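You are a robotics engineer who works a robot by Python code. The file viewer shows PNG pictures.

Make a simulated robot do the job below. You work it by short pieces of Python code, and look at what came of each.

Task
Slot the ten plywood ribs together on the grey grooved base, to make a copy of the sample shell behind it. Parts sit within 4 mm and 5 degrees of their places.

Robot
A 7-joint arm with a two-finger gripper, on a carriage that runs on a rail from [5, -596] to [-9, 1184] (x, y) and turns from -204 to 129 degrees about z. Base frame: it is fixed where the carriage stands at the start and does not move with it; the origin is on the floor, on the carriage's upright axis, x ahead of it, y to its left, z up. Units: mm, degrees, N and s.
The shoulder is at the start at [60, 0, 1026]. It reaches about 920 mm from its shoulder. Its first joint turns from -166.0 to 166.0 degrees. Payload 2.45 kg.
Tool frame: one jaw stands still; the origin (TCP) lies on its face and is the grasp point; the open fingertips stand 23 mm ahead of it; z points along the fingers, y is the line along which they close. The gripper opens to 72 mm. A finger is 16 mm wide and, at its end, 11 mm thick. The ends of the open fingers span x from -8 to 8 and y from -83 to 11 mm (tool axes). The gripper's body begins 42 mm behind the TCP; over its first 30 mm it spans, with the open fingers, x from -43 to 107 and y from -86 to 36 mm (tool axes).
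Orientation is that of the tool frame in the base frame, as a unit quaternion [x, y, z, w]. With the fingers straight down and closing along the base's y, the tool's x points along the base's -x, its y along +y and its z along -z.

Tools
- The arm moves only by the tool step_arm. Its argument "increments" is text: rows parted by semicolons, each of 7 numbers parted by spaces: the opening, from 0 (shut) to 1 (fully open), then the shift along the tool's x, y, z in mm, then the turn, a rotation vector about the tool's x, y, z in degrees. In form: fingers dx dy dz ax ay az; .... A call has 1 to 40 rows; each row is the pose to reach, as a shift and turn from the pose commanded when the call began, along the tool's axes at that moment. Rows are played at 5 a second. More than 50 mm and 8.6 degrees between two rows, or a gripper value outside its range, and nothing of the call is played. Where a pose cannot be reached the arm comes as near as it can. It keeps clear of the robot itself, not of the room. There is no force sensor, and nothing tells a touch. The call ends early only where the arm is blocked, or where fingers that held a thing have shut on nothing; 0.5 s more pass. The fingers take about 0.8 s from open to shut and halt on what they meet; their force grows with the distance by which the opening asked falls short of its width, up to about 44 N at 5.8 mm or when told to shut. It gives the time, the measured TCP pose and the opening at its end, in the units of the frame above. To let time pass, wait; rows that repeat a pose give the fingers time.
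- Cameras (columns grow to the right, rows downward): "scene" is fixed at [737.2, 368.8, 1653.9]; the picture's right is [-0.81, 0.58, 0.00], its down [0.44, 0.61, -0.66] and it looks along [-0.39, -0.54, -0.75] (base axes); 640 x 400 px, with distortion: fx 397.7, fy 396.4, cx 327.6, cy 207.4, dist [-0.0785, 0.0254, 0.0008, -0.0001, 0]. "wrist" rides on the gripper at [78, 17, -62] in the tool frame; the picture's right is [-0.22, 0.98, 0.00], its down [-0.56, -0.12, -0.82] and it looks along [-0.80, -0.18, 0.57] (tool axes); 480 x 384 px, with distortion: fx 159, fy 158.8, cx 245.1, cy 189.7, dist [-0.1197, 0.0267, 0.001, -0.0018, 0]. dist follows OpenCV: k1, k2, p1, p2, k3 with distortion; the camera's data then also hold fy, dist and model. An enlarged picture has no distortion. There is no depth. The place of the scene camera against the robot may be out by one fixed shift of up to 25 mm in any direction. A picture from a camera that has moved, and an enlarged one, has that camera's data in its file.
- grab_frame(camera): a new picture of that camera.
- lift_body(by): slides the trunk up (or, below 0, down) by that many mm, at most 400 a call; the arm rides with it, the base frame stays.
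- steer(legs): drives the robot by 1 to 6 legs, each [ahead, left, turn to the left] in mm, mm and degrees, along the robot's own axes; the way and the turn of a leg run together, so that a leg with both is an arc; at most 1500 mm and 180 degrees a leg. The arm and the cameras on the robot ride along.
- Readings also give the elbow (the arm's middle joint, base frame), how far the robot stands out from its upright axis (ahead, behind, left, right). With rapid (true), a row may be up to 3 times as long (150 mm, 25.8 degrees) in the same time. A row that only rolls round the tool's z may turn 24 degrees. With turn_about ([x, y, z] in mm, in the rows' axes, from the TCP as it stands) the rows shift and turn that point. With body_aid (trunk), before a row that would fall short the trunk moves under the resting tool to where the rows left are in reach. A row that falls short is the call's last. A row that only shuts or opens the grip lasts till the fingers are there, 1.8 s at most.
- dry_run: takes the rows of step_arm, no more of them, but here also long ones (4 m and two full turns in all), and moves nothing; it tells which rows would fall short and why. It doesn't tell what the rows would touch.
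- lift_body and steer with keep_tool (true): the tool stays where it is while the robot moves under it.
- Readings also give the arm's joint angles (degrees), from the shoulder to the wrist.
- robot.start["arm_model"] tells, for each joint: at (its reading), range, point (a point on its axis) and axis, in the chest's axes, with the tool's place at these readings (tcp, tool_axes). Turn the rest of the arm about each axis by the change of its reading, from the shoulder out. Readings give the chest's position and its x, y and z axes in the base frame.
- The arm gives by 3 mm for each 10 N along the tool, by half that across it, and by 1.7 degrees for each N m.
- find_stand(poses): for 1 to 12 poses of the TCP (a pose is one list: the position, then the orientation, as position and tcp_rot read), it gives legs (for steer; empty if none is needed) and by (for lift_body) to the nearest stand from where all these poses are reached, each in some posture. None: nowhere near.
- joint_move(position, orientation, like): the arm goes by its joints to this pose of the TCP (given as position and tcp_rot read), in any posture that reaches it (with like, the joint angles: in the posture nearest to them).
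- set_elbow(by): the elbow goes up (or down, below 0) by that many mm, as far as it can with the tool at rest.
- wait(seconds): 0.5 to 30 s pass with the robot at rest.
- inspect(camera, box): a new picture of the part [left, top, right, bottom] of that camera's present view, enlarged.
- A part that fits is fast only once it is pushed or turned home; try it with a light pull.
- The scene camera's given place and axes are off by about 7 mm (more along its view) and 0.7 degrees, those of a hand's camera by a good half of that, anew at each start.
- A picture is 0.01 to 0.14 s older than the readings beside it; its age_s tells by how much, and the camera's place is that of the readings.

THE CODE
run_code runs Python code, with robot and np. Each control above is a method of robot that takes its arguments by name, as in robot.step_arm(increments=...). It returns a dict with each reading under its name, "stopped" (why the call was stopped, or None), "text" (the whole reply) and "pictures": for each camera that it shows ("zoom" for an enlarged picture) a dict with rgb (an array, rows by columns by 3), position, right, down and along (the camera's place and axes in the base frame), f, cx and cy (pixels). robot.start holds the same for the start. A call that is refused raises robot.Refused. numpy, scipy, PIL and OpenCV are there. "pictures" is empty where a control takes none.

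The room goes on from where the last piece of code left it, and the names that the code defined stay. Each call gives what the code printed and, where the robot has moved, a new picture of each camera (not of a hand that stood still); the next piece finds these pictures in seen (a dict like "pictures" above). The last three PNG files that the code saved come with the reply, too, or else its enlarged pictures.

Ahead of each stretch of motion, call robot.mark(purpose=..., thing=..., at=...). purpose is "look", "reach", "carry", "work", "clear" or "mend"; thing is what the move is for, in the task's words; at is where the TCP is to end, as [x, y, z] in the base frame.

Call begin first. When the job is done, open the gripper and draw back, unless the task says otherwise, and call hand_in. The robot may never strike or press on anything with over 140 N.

Request:
begin()

```text
The code runs in /workdir/runs/start0.
clock: 0.0
position: [276.1, -349.5, 1216.1]
tcp_rot: [0.0, 1.0, 0.0, -0.001]
gripper_width: 72.0
joint angles: [56.5, 6.7, -1.9, 94.7, -28.0, 94.0, -86.6]
elbow: [105.0, -70.6, 1423.7]
trunk travel left (down, up): [-509.0, 81.0]
robot x, y, heading: [4.6, -1.8, -0.0]
stands out: [337.0, 228.0, 1395.0, 807.0]
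chest position: [0.1, -0.3, 1026.8]
chest axes: [[1.0, 0.0, 0.0], [0.0, 1.0, 0.0], [0.0, 0.0, 1.0]]
at 0 s; pictures: scene, wrist
```

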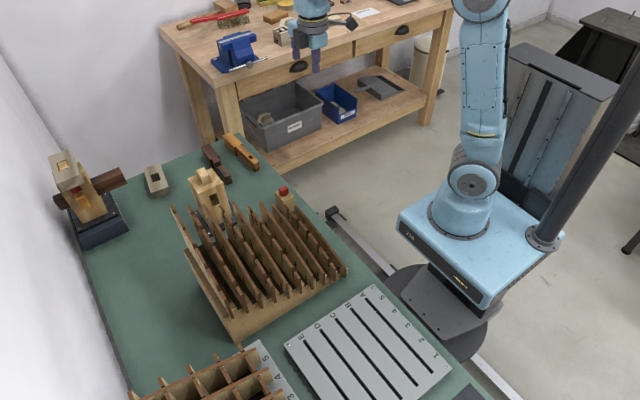

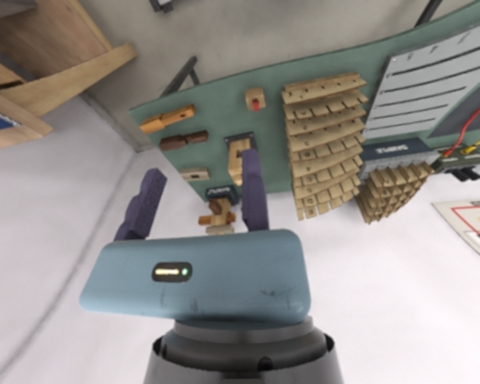

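```python
import json
s=robot.start
for k,v in s.items():
    if k not in('pictures',): print(k, v)
for c,p in s['pictures'].items():
    print(c,{k:v for k,v in p.items() if k!='rgb'})
from PIL import Image
r=robot.inspect(camera='scene',box=[160,180,360,360])
r=robot.inspect(camera='scene',box=[270,270,470,400])
r=robot.inspect(camera='scene',box=[120,320,320,400])
print({k:v for k,v in r['pictures']['zoom'].items() if k!='rgb'}, r['pictures']['zoom']['rgb'].shape)
```

```text
stopped None
text clock: 0.0
position: [276.1, -349.5, 1216.1]
tcp_rot: [0.0, 1.0, 0.0, -0.001]
gripper_width: 72.0
joint angles: [56.5, 6.7, -1.9, 94.7, -28.0, 94.0, -86.6]
elbow: [105.0, -70.6, 1423.7]
trunk travel left (down, up): [-509.0, 81.0]
robot x, y, heading: [4.6, -1.8, -0.0]
stands out: [337.0, 228.0, 1395.0, 807.0]
chest position: [0.1, -0.3, 1026.8]
chest axes: [[1.0, 0.0, 0.0], [0.0, 1.0, 0.0], [0.0, 0.0, 1.0]]
clock 0.0
position [276.1, -349.5, 1216.1]
tcp_rot [0.0, 1.0, 0.0, -0.001]
gripper_width 72.0
joint angles [56.5, 6.7, -1.9, 94.7, -28.0, 94.0, -86.6]
elbow [105.0, -70.6, 1423.7]
trunk travel left (down, up) [-509.0, 81.0]
robot x, y, heading [4.6, -1.8, -0.0]
stands out [337.0, 228.0, 1395.0, 807.0]
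chest position [0.1, -0.3, 1026.8]
chest axes [[1.0, 0.0, 0.0], [0.0, 1.0, 0.0], [0.0, 0.0, 1.0]]
arm_model {'at': [56.45, 6.73, -1.88, 94.65, -28.0, 94.05, -86.59], 'range': [[-164.0, 164.0], [-84.0, 118.0], [-147.0, 147.0], [2.0, 147.0], [-164.0, 164.0], [-164.0, 164.0], [-172.0, 172.0]], 'point': [[60.0, 0.0, -168.4], [60.0, 0.0, 0.0], [67.9, -11.9, 120.9], [106.2, -72.0, 398.6], [163.7, -164.9, 415.7], [277.0, -348.8, 372.2], [277.0, -348.8, 302.2]], 'axis': [[0.0, 0.0, -1.0], [0.8334, 0.5527, 0.0], [0.0648, -0.0976, 0.9931], [0.8509, 0.5252, -0.0038], [0.5143, -0.8346, -0.1973], [0.8644, 0.0516, -0.5001], [0.0, 0.0001, -1.0]], 'slides': [False, False, False, False, False, False, False], 'tcp': [277.0, -348.8, 190.6], 'tool_axes': [[-1.0, 0.0, 0.0], [0.0, 1.0, 0.0001], [0.0, 0.0001, -1.0]]}
scene {'position': array([ 737.2,  368.8, 1653.9]), 'right': array([-0.8121,  0.5835,  0.    ]), 'down': array([ 0.4383,  0.61  , -0.6601]), 'along': array([-0.3852, -0.5361, -0.7511]), 'f': 397.7, 'cx': 327.6, 'cy': 207.4, 'fy': 396.4, 'dist': array([-0.0785,  0.0254,  0.0008, -0.0001,  0.    ]), 'model': 'radial', 'age_s': 0.073}
wrist {'position': array([ 199.3, -331.4, 1280.3]), 'right': array([0.2186, 0.9758, 0.0025]), 'down': array([ 0.5588, -0.1272,  0.8195]), 'along': array([ 0.8   , -0.1777, -0.5731]), 'f': 159.0, 'cx': 245.1, 'cy': 189.7, 'fy': 158.8, 'dist': array([-0.1197,  0.0267,  0.001 , -0.0018,  0.    ]), 'model': 'radial', 'age_s': 0.026}
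{'position': array([ 737.2,  368.8, 1653.9]), 'right': array([-0.8121,  0.5835,  0.    ]), 'down': array([ 0.4383,  0.61  , -0.6601]), 'along': array([-0.3852, -0.5361, -0.7511]), 'f': 1227.4, 'cx': 663.3, 'cy': -285.5, 'age_s': 0.073} (397, 640, 3)
at 0 s; pictures: 002_zoom.png, 003_zoom.png, 004_zoom.png
```

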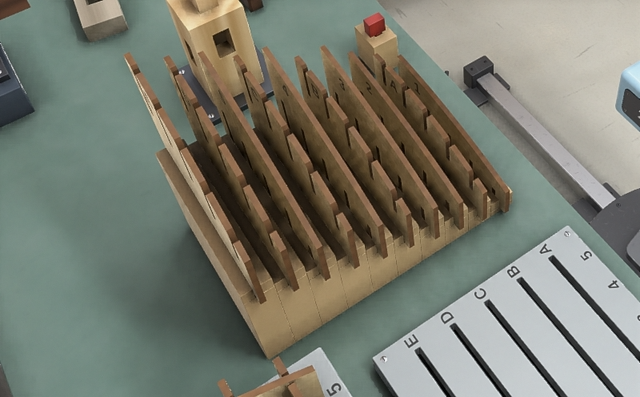

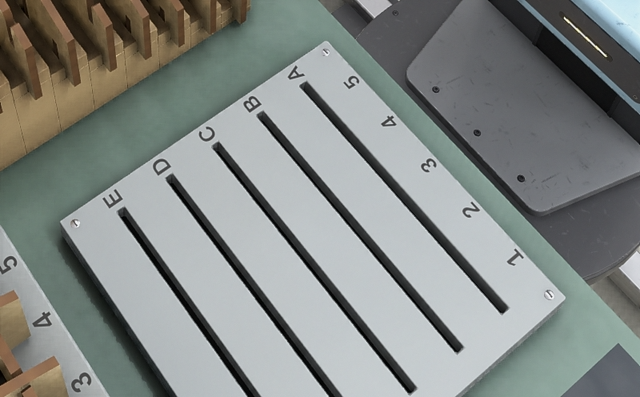

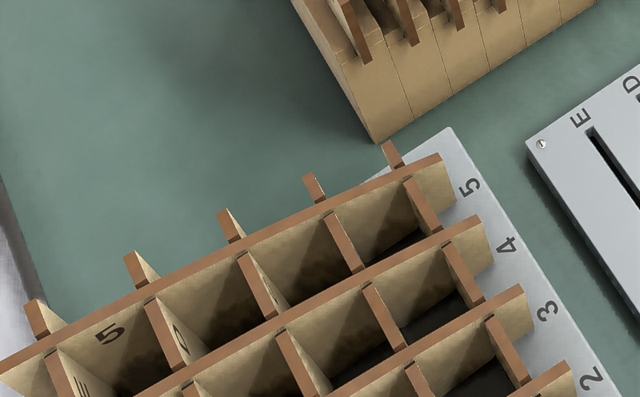

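```python
r=robot.inspect(camera='wrist',box=[270,60,390,230])
print({k:v for k,v in r['pictures']['zoom'].items() if k!='rgb'}, r['pictures']['zoom']['rgb'].shape)
r=robot.inspect(camera='wrist',box=[340,20,480,230])
r=robot.inspect(camera='scene',box=[230,190,350,290])
```

```text
{'position': array([ 199.3, -331.4, 1280.3]), 'right': array([0.2186, 0.9758, 0.0025]), 'down': array([ 0.5588, -0.1272,  0.8195]), 'along': array([ 0.8   , -0.1777, -0.5731]), 'f': 311.6, 'cx': 49.7, 'cy': 296.1, 'age_s': 0.026} (384, 480, 3)
at 0 s; pictures: 005_zoom.png, 006_zoom.png, 007_zoom.png
```

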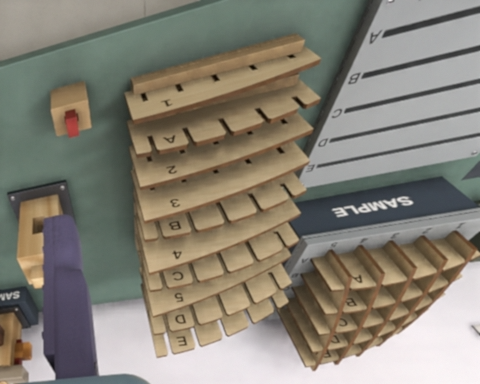

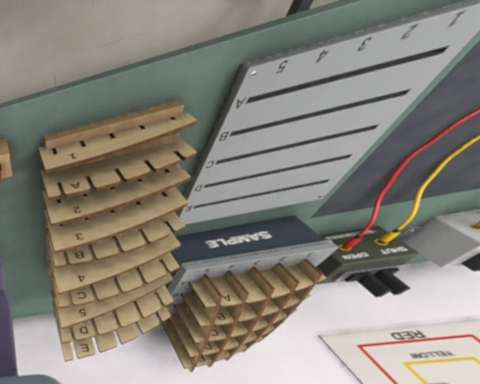

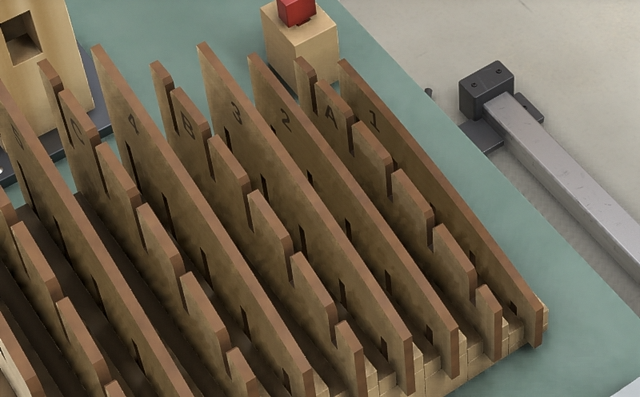

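```python
import cv2, pickle, os
from scipy.spatial.transform import Rotation as Rot
def camR(p): 
    R=np.array([p['right'],p['down'],p['along']]).T
    u,_,vt=np.linalg.svd(R); return u@vt
def mosaic(camera, box, nx, ny, scale=6):
    l,t,r_,b=box; ps=[]
    w=(r_-l)/nx; h=(b-t)/ny
    for j in range(ny):
        for i in range(nx):
            q=robot.inspect(camera=camera,box=[l+i*w,t+j*h,l+(i+1)*w,t+(j+1)*h])
            ps.append(q['pictures']['zoom'])
    f0=397.7 if camera=='scene' else 159.0
    F=f0*scale
    xs=[];ys=[]
    for p in ps:
        H,W=p['rgb'].shape[:2]
        xs+=[(0-p['cx'])/p['f'],(W-1-p['cx'])/p['f']]; ys+=[(0-p['cy'])/p['f'],(H-1-p['cy'])/p['f']]
    cx=-min(xs)*F; cy=-min(ys)*F; W=int((max(xs)-min(xs))*F); H=int((max(ys)-min(ys))*F)
    acc=np.zeros((H,W,3),np.float32); ww=np.zeros((H,W),np.float32)
    for p in ps:
        k=F/p['f']; M=np.array([[k,0,cx-k*p['cx']],[0,k,cy-k*p['cy']]])
        h_,w_=p['rgb'].shape[:2]
        wy=np.minimum(np.arange(h_)+1,h_-np.arange(h_)); wx=np.minimum(np.arange(w_)+1,w_-np.arange(w_))
        m=(np.minimum.outer(wy,wx).astype(np.float32)-1).clip(0)**2
        a=cv2.warpAffine(p['rgb'].astype(np.float32),M,(W,H),flags=cv2.INTER_CUBIC); m=cv2.warpAffine(m,M,(W,H))
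        acc+=a*m[...,None]; ww+=m
    img=(acc/np.maximum(ww,1e-6)[...,None]).clip(0,255).astype(np.uint8)
    out=dict(ps[0]); out.update(rgb=img,f=F,cx=cx,cy=cy,tcp=q.get('position'),rot=q.get('tcp_rot'))
    print([round(p['f']) for p in ps])
    return out
S0=mosaic('scene',[120,180,480,400],4,4)
print(S0['rgb'].shape,S0['cx'],S0['cy'],S0['tcp'])
W0=mosaic('wrist',[260,10,480,240],4,5)
print(W0['rgb'].shape,W0['cx'],W0['cy'])
Image.fromarray(S0['rgb']).save('S0.png'); Image.fromarray(W0['rgb']).save('W0.png')
print(os.getcwd())
```

```text
[2720, 2803, 2822, 2775, 2709, 2794, 2814, 2767, 2686, 2772, 2797, 2746, 2639, 2704, 2742, 2675]
(1372, 2236, 3) 1292.3818340280407 173.97729980145598 None
[979, 1023, 1126, 1116, 1047, 1000, 1060, 1101, 1184, 1105, 1040, 1129, 1282, 1178, 1045, 1138, 1276, 1172, 1046, 1140]
(1618, 1576, 3) -60.69669117647059 1256.9178564443575
/workdir/runs/start0
at 0 s; pictures: W0.png
```

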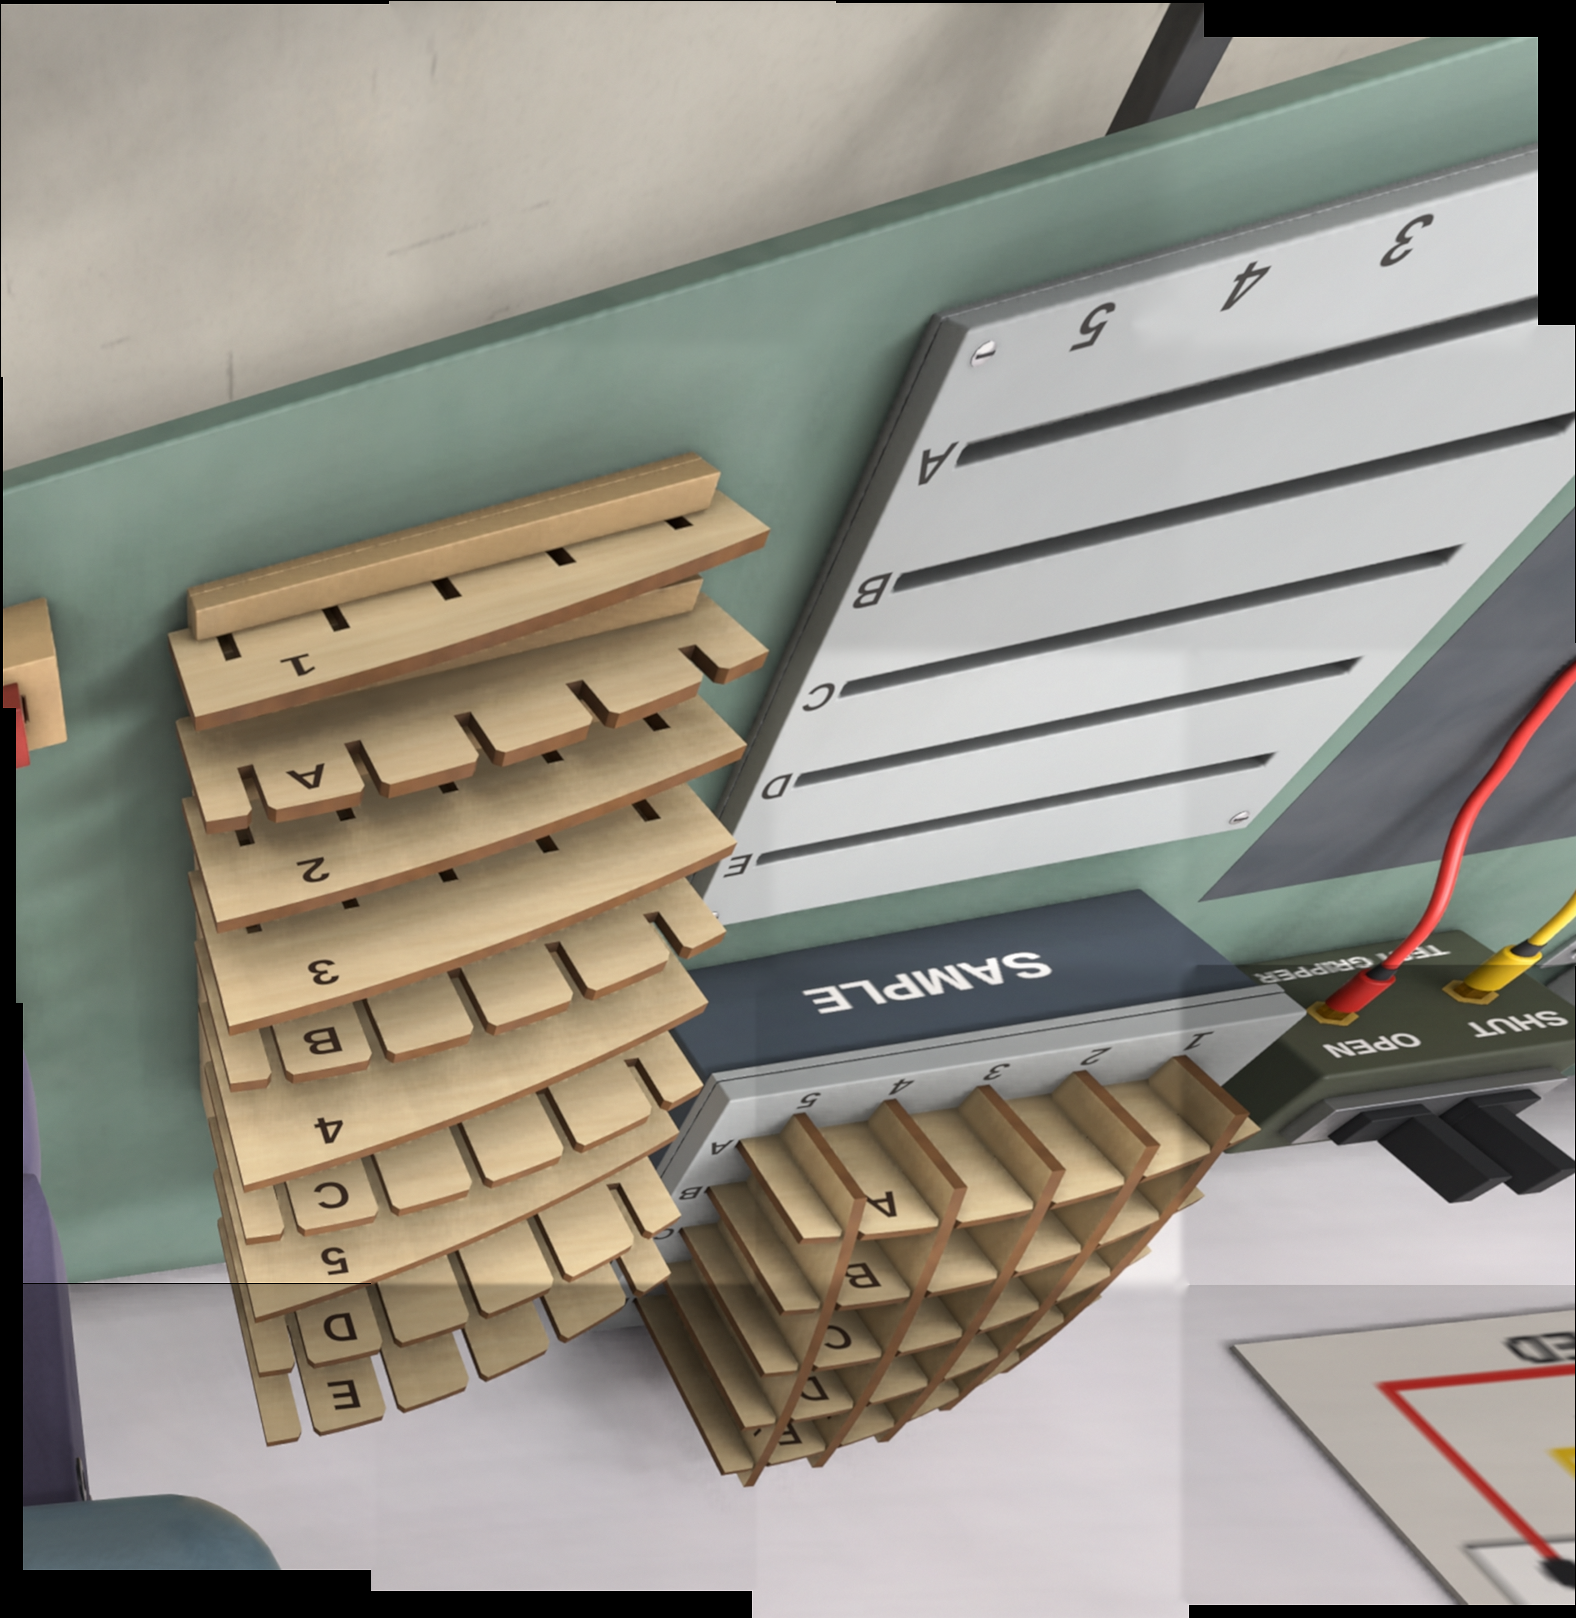

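View /workdir/runs/start0/S0.png

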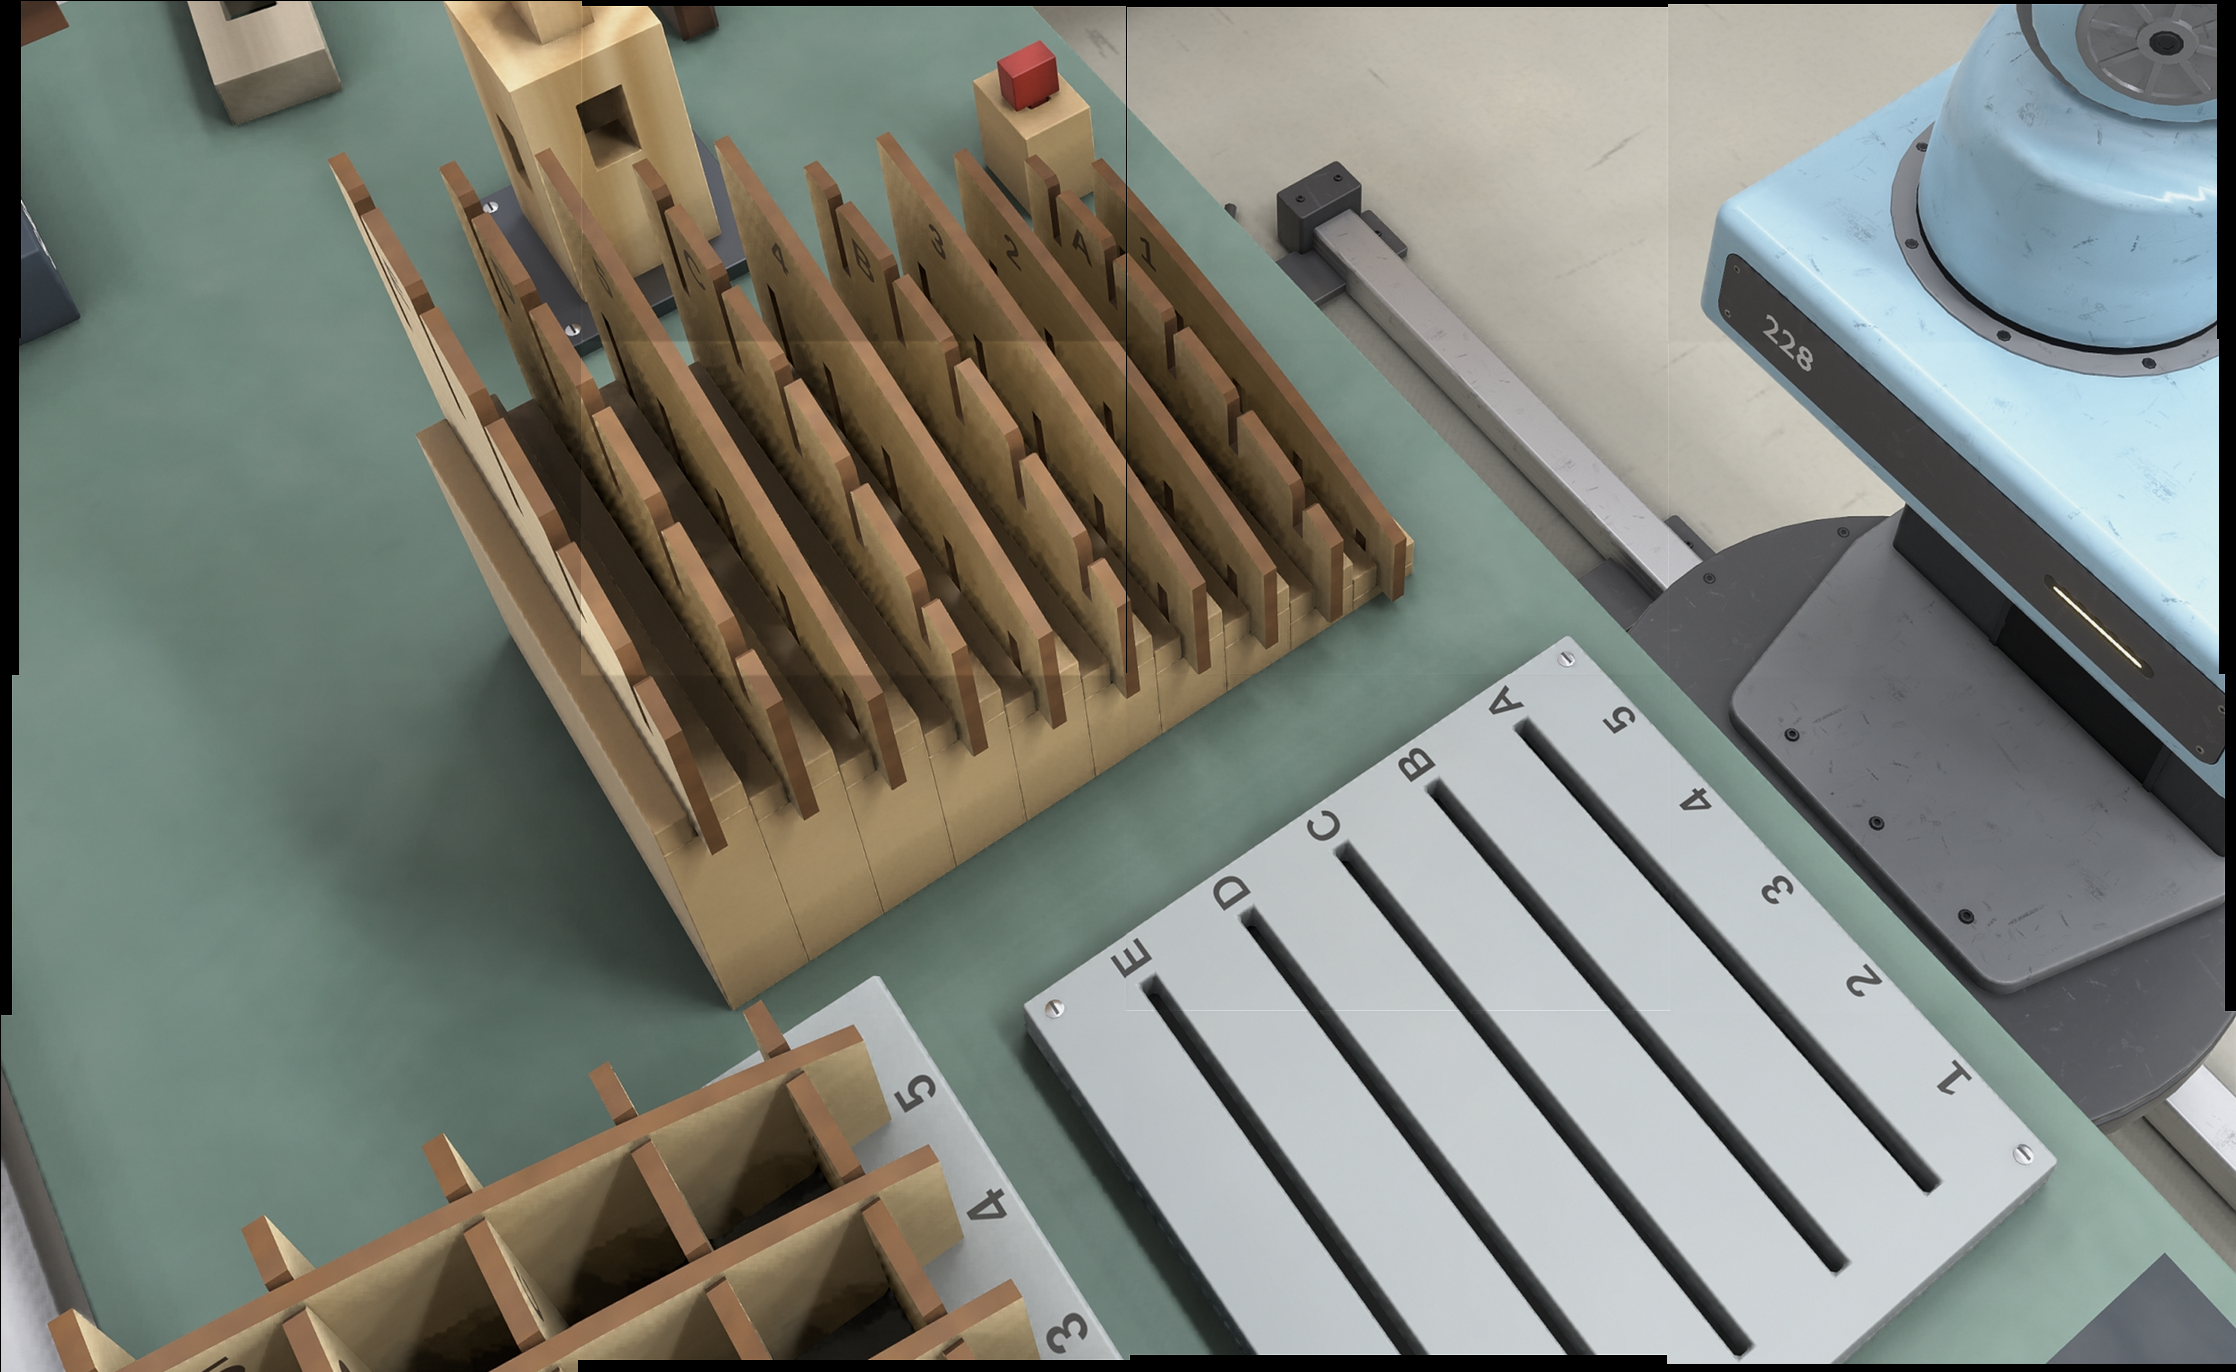

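```python
np.set_printoptions(precision=2,suppress=True,linewidth=160)
def ray(p,uv):
    d=camR(p)@np.array([(uv[0]-p['cx'])/p['f'],(uv[1]-p['cy'])/p['f'],1.]); return np.array(p['position'],float),d/np.linalg.norm(d)
def tri(obs):
    A=np.zeros((3,3));b=np.zeros(3);rs=[ray(p,uv) for p,uv in obs]
    for o,d in rs:
        M=np.eye(3)-np.outer(d,d);A+=M;b+=M@o
    X=np.linalg.solve(A,b)
    return X,[ (np.eye(3)-np.outer(d,d))@(X-o) for o,d in rs]
def proj(p,X):
    q=(np.atleast_2d(X)-p['position'])@camR(p)
    return np.c_[q[:,0]/q[:,2]*p['f']+p['cx'],q[:,1]/q[:,2]*p['f']+p['cy']]
def onplane(p,uv,n,c):
    o,d=ray(p,uv);n=np.array(n,float);return o+d*(c-n@o)/(n@d)
C0={'sA5':((1566,658),(984,353)),'gA0':((1522,723),(963,455)),'gB0':((1433,784),(898,582)),'gC0':((1341,847),(845,689)),'gD0':((1246,912),(799,780)),'gE0':((1149,980),(760,860)),'gC1':((1746,1353),(1456,553)),
'1-':((1098,162),(198,722)),'1+':((1400,538),(768,537)),'A-':((1032,158),(209,829)),'A+':((1337,540),(766,656)),'2-':((961,153),(220,926)),'2+':((1271,571),(744,749)),'3-':((883,136),(231,1031)),'3+':((1199,586),(734,848)),
'B-':((811,165),(234,1088)),'B+':((1122,596),(724,934)),'4-':((722,141),(245,1188)),'4+':((1046,634),(706,1004)),'C-':((640,162),(248,1241)),'C+':((959,646),(701,1086)),'5-':((543,153),(257,1318)),'5+':((875,698),(675,1139)),'D-':((447,166),(260,1374)),'D+':((774,702),(680,1217)),'E-':((337,157),(268,1444)),'E+':((673,735),(669,1275))}
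for k,(a,b) in C0.items():
    X,e=tri([(S0,a),(W0,b)]);print(k,X,e[0])
```

```text
sA5 [371.97  32.24 804.78] [ 7.82 -5.61 -1.25]
gA0 [404.88  43.93 804.91] [ 8.09 -5.97 -1.  ]
gB0 [449.28  43.82 805.36] [ 8.02 -6.21 -0.47]
gC0 [493.55  44.01 806.37] [ 7.84 -6.35  0.06]
gD0 [537.5   44.02 807.07] [ 7.73 -6.53  0.56]
gE0 [581.43  44.53 808.44] [ 7.91 -6.98  1.09]
gC1 [490.24 267.13 806.64] [ 6.63 -4.5  -1.47]
1- [ 406.95 -259.59  867.77] [ 8.86 -9.06  3.3 ]
1+ [404.11 -38.07 834.95] [ 8.06 -6.36 -0.25]
A- [ 439.31 -258.8   893.59] [ 8.73 -9.42  4.12]
A+ [435.92 -38.1  863.18] [ 7.84 -6.41  0.18]
2- [ 470.88 -258.32  918.51] [ 7.98 -9.07  4.62]
2+ [468.41 -37.01 873.36] [ 7.93 -6.74  0.63]
3- [ 502.72 -258.46  950.5 ] [ 7.49 -9.11  5.39]
3+ [500.98 -36.87 894.65] [ 7.89 -6.99  1.13]
B- [ 534.4  -257.4   955.24] [ 7.02 -8.9   5.71]
B+ [531.25 -38.5  915.03] [ 7.05 -6.47  1.48]
4- [ 565.59 -257.81  990.17] [ 6.43 -8.83  6.43]
4+ [563.8  -36.89 924.18] [ 7.23 -6.9   1.98]
C- [ 596.84 -257.34  999.32] [ 5.84 -8.42  6.58]
C+ [595.14 -37.37 947.44] [ 6.69 -6.67  2.35]
5- [ 628.06 -257.02 1025.26] [ 5.12 -7.95  6.81]
5+ [628.86 -36.64 950.38] [ 7.5  -7.82  3.17]
D- [ 659.91 -256.92 1040.02] [ 4.77 -7.94  7.27]
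D+ [658.88 -36.71 979.17] [ 6.14 -6.67  3.16]
E- [ 690.94 -256.6  1065.62] [ 4.16 -7.57  7.5 ]
E+ [690.94 -36.41 993.89] [ 5.99 -6.79  3.61]
at 0 s; pictures: none, as the robot has not moved
```

```python
SG0=mosaic('scene',[270,0,370,80],2,2,scale=10)
WG0=mosaic('wrist',[80,130,320,330],3,3,scale=6)
Image.fromarray(SG0['rgb']).save('SG0.png'); Image.fromarray(WG0['rgb']).save('WG0.png')
print(SG0['cx'],SG0['cy'],WG0['cx'],WG0['cy'])
import time
```

```text
[3709, 3725, 3781, 3797]
[771, 870, 872, 769, 861, 863, 739, 746, 746]
676.0578322998113 2129.930655163117 1144.8258047065187 418.84435797665367
at 0 s; pictures: SG0.png, WG0.png
```

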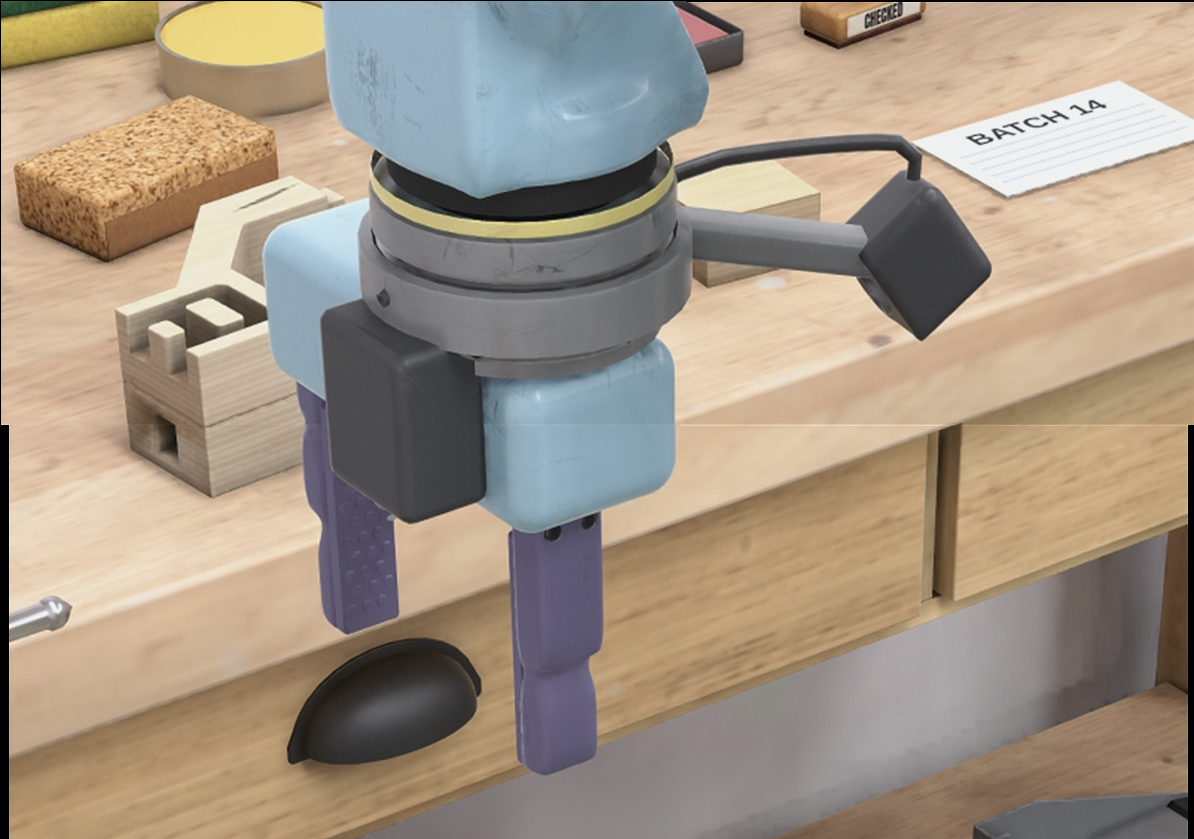

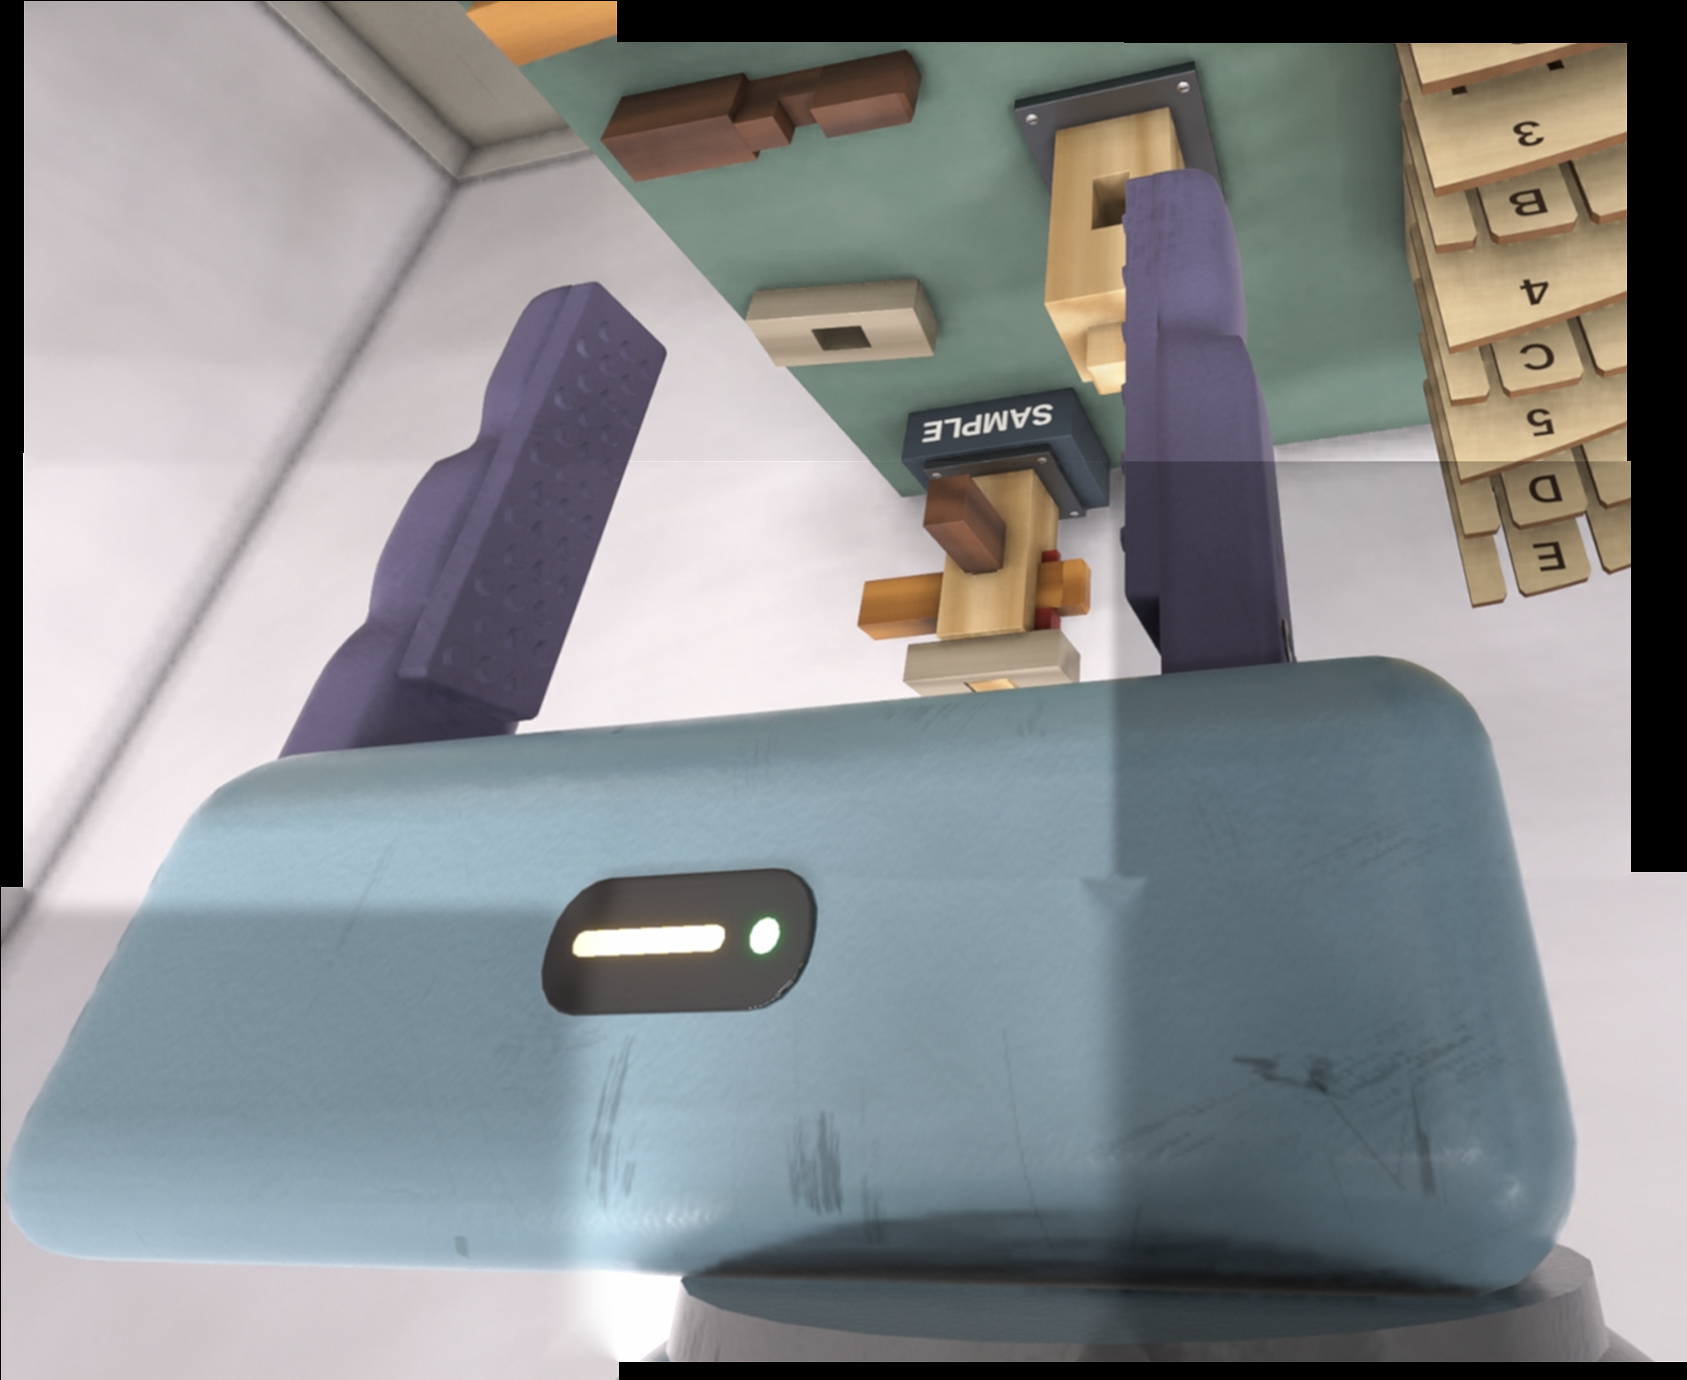

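```python
def pose(r): return np.array(r['position'],float),Rot.from_quat(r['tcp_rot']).as_matrix()
P0,R0=pose(robot.start)
tp=np.array([[8,0,23],[-8,0,23],[8,11,23],[-8,11,23],[8,-72,23],[-8,-72,23],[8,-72,-23],[-8,-72,-23],[8,0,-23],[-8,0,-23]],float)
print(np.c_[tp,proj(SG0,P0+tp@R0.T),proj(WG0,P0+tp@R0.T)])
print(R0.T@(WG0['position']-P0), R0.T@camR(WG0))
q=robot.grab_frame(camera='wrist'); print(q['text'], q.keys())
def crop(p,box,k=1,name=None,pts=None):
    l,t,r,b=[int(v) for v in box]
    M=np.array([[k,0,-l*k],[0,k,-t*k]],float)
    im=cv2.warpAffine(p['rgb'],M,(int((r-l)*k),int((b-t)*k)),flags=cv2.INTER_CUBIC)
    o=dict(p);o.update(rgb=im,f=p['f']*k,cx=(p['cx']-l)*k,cy=(p['cy']-t)*k)
    if name: Image.fromarray(im).save(name)
    return o
a=crop(S0,[1380,660,1620,860],4)['rgb'];b=crop(S0,[1780,1110,2020,1310],4)['rgb']
Image.fromarray(np.hstack([a,b])).save('a.png')
crop(W0,[400,430,800,900],3,'b.png');
```

```text
[[   8.      0.     23.    509.73  648.82 1119.68  147.91]
 [  -8.      0.     23.    451.55  669.67 1149.91  246.89]
 [   8.     11.     23.    536.82  668.64 1215.61  130.35]
 [  -8.     11.     23.    478.44  689.75 1236.02  232.85]
 [   8.    -72.     23.    340.7   525.2   568.3   248.81]
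 [  -8.    -72.     23.    283.8   544.39  648.47  328.66]
 [   8.    -72.    -23.    327.71  332.93  409.6   581.91]
 [  -8.    -72.    -23.    268.56  351.55  528.29  641.57]
 [   8.      0.    -23.    502.83  452.96 1113.17  500.66]
 [  -8.      0.    -23.    442.29  473.25 1152.68  579.38]]
[ 76.93  18.1  -64.05] [[-0.22 -0.56 -0.8 ]
 [ 0.98 -0.13 -0.18]
 [-0.   -0.82  0.57]]
taken dict_keys(['stopped', 'text', 'taken', 'pictures'])
at 0 s; pictures: a.png, b.png
```

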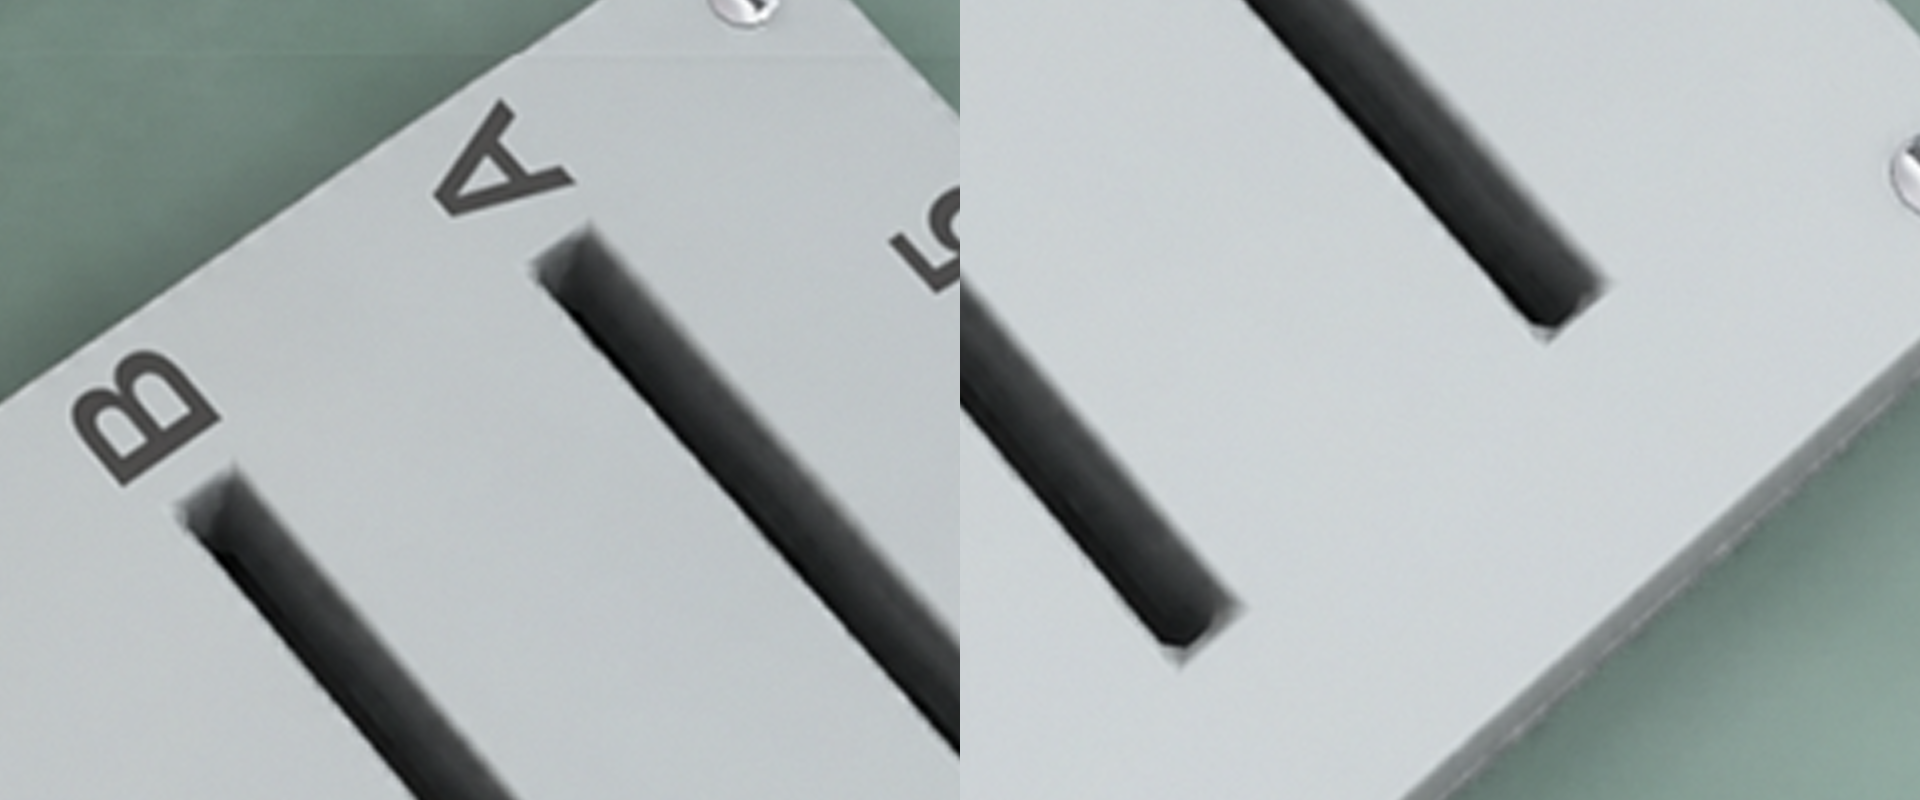

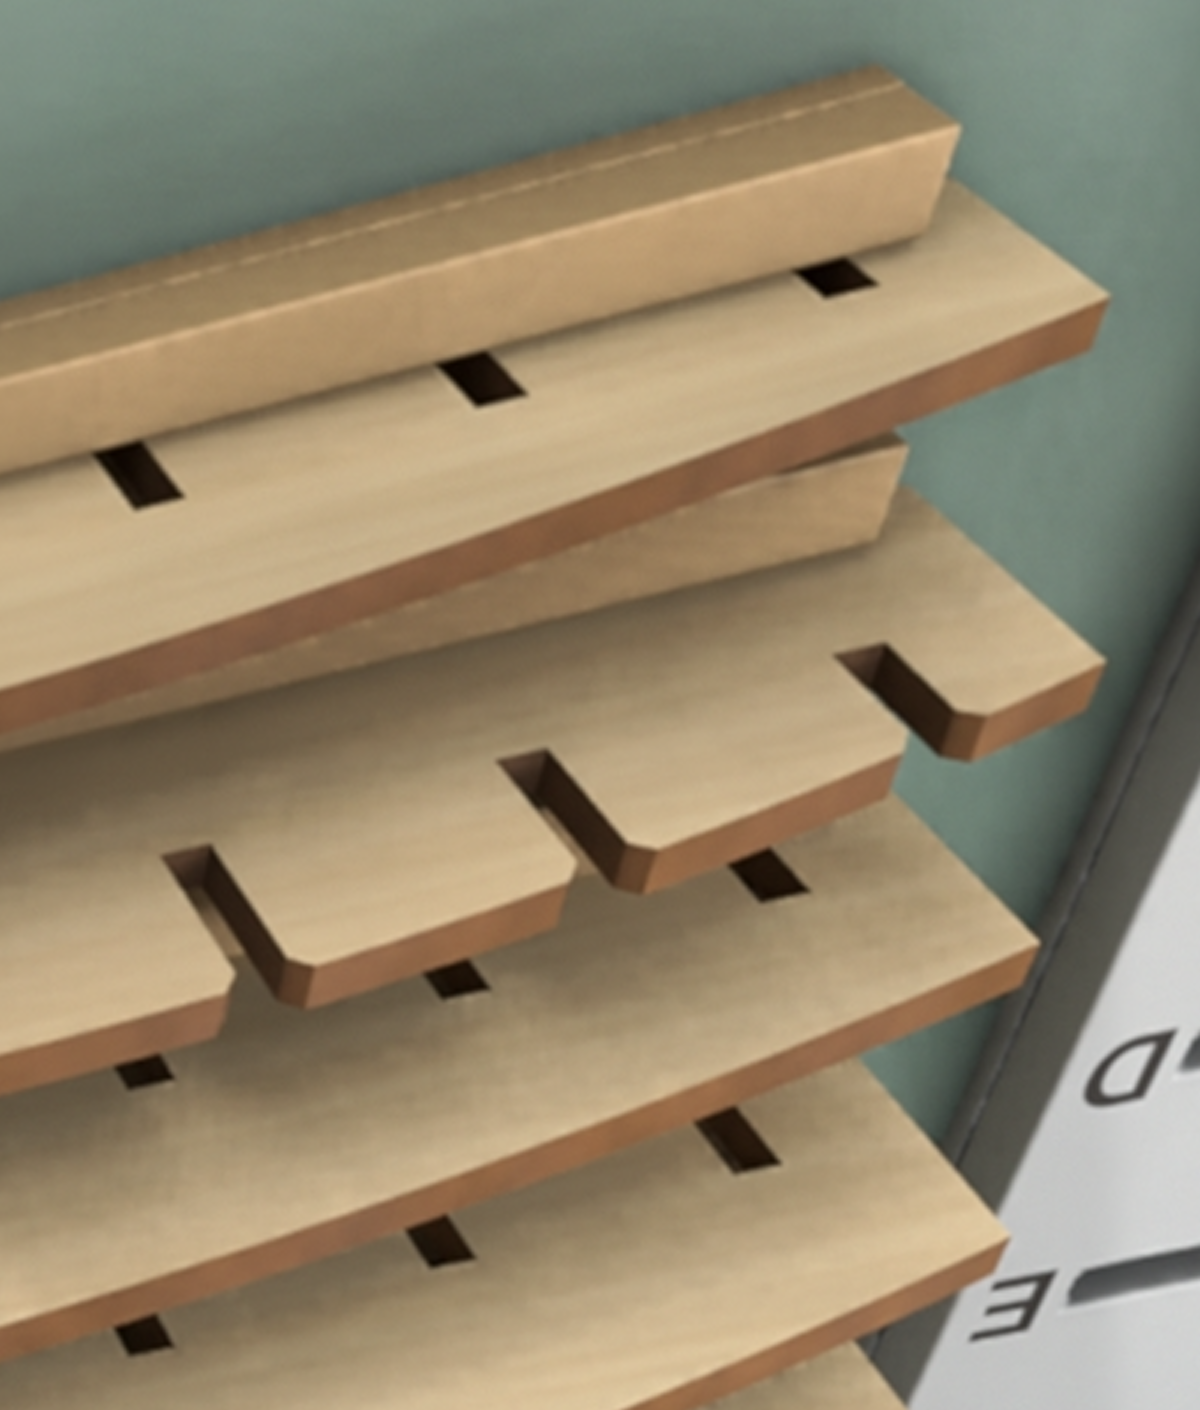

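```python
from scipy.optimize import least_squares
def adj(p,dt,dr):
    o=dict(p);R=Rot.from_rotvec(np.radians(dr)).as_matrix()@camR(p)
    o.update(position=np.array(p['position'])+dt,right=R[:,0],down=R[:,1],along=R[:,2]);return o
keys=list(C0)
fw=[((8,-72.5,23),(597,282)),((-8,-72.5,23),(667,351)),((8,0.5,23),(1127,179))]
fs=[((8,-72.5,23),(399,617)),((-8,-72.5,23),(346,635)),((-8,0.5,23),(517,758))]
def res(x):
    s=adj(S0,x[:3],x[3:6]);sg=adj(SG0,x[:3],x[3:6]);w=adj(W0,R0@x[6:9],R0@x[9:12]);wg=adj(WG0,R0@x[6:9],R0@x[9:12])
    X=x[13:].reshape(-1,3);out=[]
    out+=list((proj(s,X)-np.array([C0[k][0] for k in keys])).ravel()/3)
    out+=list((proj(w,X)-np.array([C0[k][1] for k in keys])).ravel()/2)
    for t,uv in fw: out+=list((proj(wg,P0+R0@np.array(t))[0]-uv)/6)
    for t,uv in [((8,-72.5,x[12]),(424,676)),((-8,-72.5,x[12]),(537,718)),((8,.5,x[12]),(1126,598))]: out+=list((proj(wg,P0+R0@np.array(t))[0]-uv)/8)
    for t,uv in fs: out+=list((proj(sg,P0+R0@np.array(t))[0]-uv)/4)
    out+=list(x[:3]/20)+list(x[3:6]/0.6)+list(x[6:9]/3)+list(x[9:12]/0.35)
    z=X[:7,2];out+=list((z-z.mean())/0.5)
    return np.array(out)
x0=np.r_[np.zeros(12),-28,np.array([tri([(S0,C0[k][0]),(W0,C0[k][1])])[0] for k in keys]).ravel()]
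sol=least_squares(res,x0);x=sol.x;xb0=x.copy()
print(x[:13],np.sqrt(np.mean(sol.fun**2)));print(sol.fun[-37:])
for k,X in zip(keys,x[13:].reshape(-1,3)):print(k,X)
```

```text
[  1.5   -5.2    4.9   -0.97  -0.03   0.33   5.51   0.69  -1.35  -0.37   0.04   0.33 -30.72] 0.3559851242609464
[-0.56 -0.54  0.31  0.27  0.24  0.05 -0.35 -0.44  0.13  0.36  0.26  0.01  0.62 -0.54 -0.19 -0.17 -0.52  0.45  0.07 -0.26  0.25 -1.62 -0.04  0.55  1.84  0.23
 -0.45 -1.07  0.11  0.94  0.22 -0.01 -0.13 -0.04 -0.04  0.15 -0.16]
sA5 [370.46  18.51 821.17]
gA0 [403.04  29.98 821.06]
gB0 [446.81  30.32 821.  ]
gC0 [490.66  31.09 821.04]
gD0 [534.37  31.56 821.04]
gE0 [578.3   32.39 821.14]
gC1 [487.83 251.38 820.98]
1- [ 404.88 -268.19  883.15]
1+ [401.75 -50.56 850.83]
A- [ 437.29 -267.69  907.31]
A+ [433.12 -50.26 877.55]
2- [ 468.8  -267.09  930.75]
2+ [465.51 -48.97 886.8 ]
3- [ 500.99 -267.28  961.38]
3+ [498.03 -48.56 906.97]
B- [ 532.9  -266.13  965.51]
B+ [528.08 -49.52 926.52]
4- [ 564.7  -266.45  999.49]
4+ [560.85 -47.76 935.03]
C- [ 596.32 -265.85 1008.23]
C+ [592.37 -47.77 957.56]
5- [ 628.16 -265.34 1033.7 ]
5+ [626.35 -47.07 959.92]
D- [ 660.48 -265.14 1048.19]
D+ [656.7  -46.42 988.34]
E- [ 692.13 -264.62 1073.57]
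E+ [ 689.06  -45.83 1002.65]
at 0 s; pictures: none, as the robot has not moved
```

```python
def Ryaw(deg):
    # 0: start attitude (tool x = -X); -90: tool x = +Y, tool y = +X
    return Rot.from_euler('z',deg,degrees=True).as_matrix()@np.diag([-1.,1,-1])
CMD={'p':P0.copy(),'R':R0.copy(),'g':1.0}
LOG=[]
def rows_from(poses,cmd=None):
    cmd=cmd or CMD; out=[]
    for p,R,g in poses:
        d=cmd['R'].T@(np.array(p)-cmd['p']);rv=Rot.from_matrix(cmd['R'].T@R).as_rotvec(degrees=True)
        out.append('%.4f %.3f %.3f %.3f %.4f %.4f %.4f'%(g,*d,*rv))
    return '; '.join(out)
def play(poses,**kw):
    r=robot.step_arm(increments=rows_from(poses),**kw)
    p,R,g=poses[-1];CMD.update(p=np.array(p,float),R=R.copy(),g=g)
    P,Rm=pose(r);LOG.append((dict(CMD),{k:v for k,v in r.items() if k!='pictures'}))
    print('rows',len(poses),'stopped',r['stopped'],'| cmd',CMD['p'],'read',P,'d',P-CMD['p'],'drot',Rot.from_matrix(Rm@CMD['R'].T).as_rotvec(degrees=True),'w',r['gripper_width'],'t',r['clock'])
    if r['stopped']: print(r['text'])
    global LAST; LAST=r
    return r
def slerp(Ra,Rb,s): return Rot.from_rotvec(Rot.from_matrix(Rb@Ra.T).as_rotvec()*s).as_matrix()@Ra
def path(way,g=None,vmax=42,wmax=7.5,acc=14,blend=25,v0=4,v1=3,start=None):
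    # way: list of (p,R); rounded corners, eased speed; steps in mm per row
    st=start or CMD; g=st['g'] if g is None else g
    pts=[(st['p'],st['R'])]+[(np.array(p,float),R) for p,R in way]
    k=vmax/wmax
    Q=np.array([np.r_[p,k*Rot.from_matrix(R@st['R'].T).as_rotvec(degrees=True)] for p,R in pts])
    nrm=lambda d: np.maximum(np.linalg.norm(d[...,:3],axis=-1),np.linalg.norm(d[...,3:],axis=-1))
    bl=np.broadcast_to(blend,max(len(Q)-2,1))
    D=[Q[0]]
    for i in range(1,len(Q)-1):
        a,b=Q[i-1]-Q[i],Q[i+1]-Q[i];la,lb=nrm(a),nrm(b)
        A=Q[i]+a/la*min(bl[i-1],la*(0.5 if i>1 else 0.9));B=Q[i]+b/lb*min(bl[i-1],lb*(0.5 if i<len(Q)-2 else 0.9))
        for s in np.linspace(0,1,21): D.append((1-s)**2*A+2*s*(1-s)*Q[i]+s*s*B)
    D.append(Q[-1]);D=np.array(D);L=np.r_[0,np.cumsum(nrm(np.diff(D,axis=0))+1e-9)]
    s=np.linspace(0,L[-1],2000);v=np.minimum(vmax,np.minimum(np.sqrt(v0**2+2*acc*s),np.sqrt(v1**2+2*acc*(L[-1]-s))))
    T=np.r_[0,np.cumsum(np.diff(s)/((v[1:]+v[:-1])/2))];n=max(1,int(np.ceil(T[-1])))
    ss=np.interp(np.linspace(0,T[-1],n+1)[1:],T,s);out=[]
    for u in ss:
        q=np.array([np.interp(u,L,D[:,j]) for j in range(6)])
        out.append((q[:3],Rot.from_rotvec(q[3:]/k,degrees=True).as_matrix()@st['R'],g))
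    return out
test=[((385,-225,1110),Ryaw(-50),.21),((438,-170,960),Ryaw(-90),.21),((438,-170,890),Ryaw(-90),.21),((438,-170,980),Ryaw(-90),.21),((404,130,900),Ryaw(-90),.21),((404,130,860),Ryaw(-90),.21),((690,-170,1120),Ryaw(-90),.21),((690,-170,1030),Ryaw(-90),.21),((580,130,1050),Ryaw(-90),.21),((580,130,900),Ryaw(-90),.21),((628,-170,1080),Ryaw(-90),.21),((505,55,1000),Ryaw(0),.21),((505,55,900),Ryaw(0),.21),((405,-170,860),Ryaw(-90),.21),((505,235,950),Ryaw(0),.21),((505,235,860),Ryaw(0),.21)]
print(robot.dry_run(increments=rows_from(test))['text'])
```

```text
every row is in reach
at 0 s; pictures: scene, wrist
```

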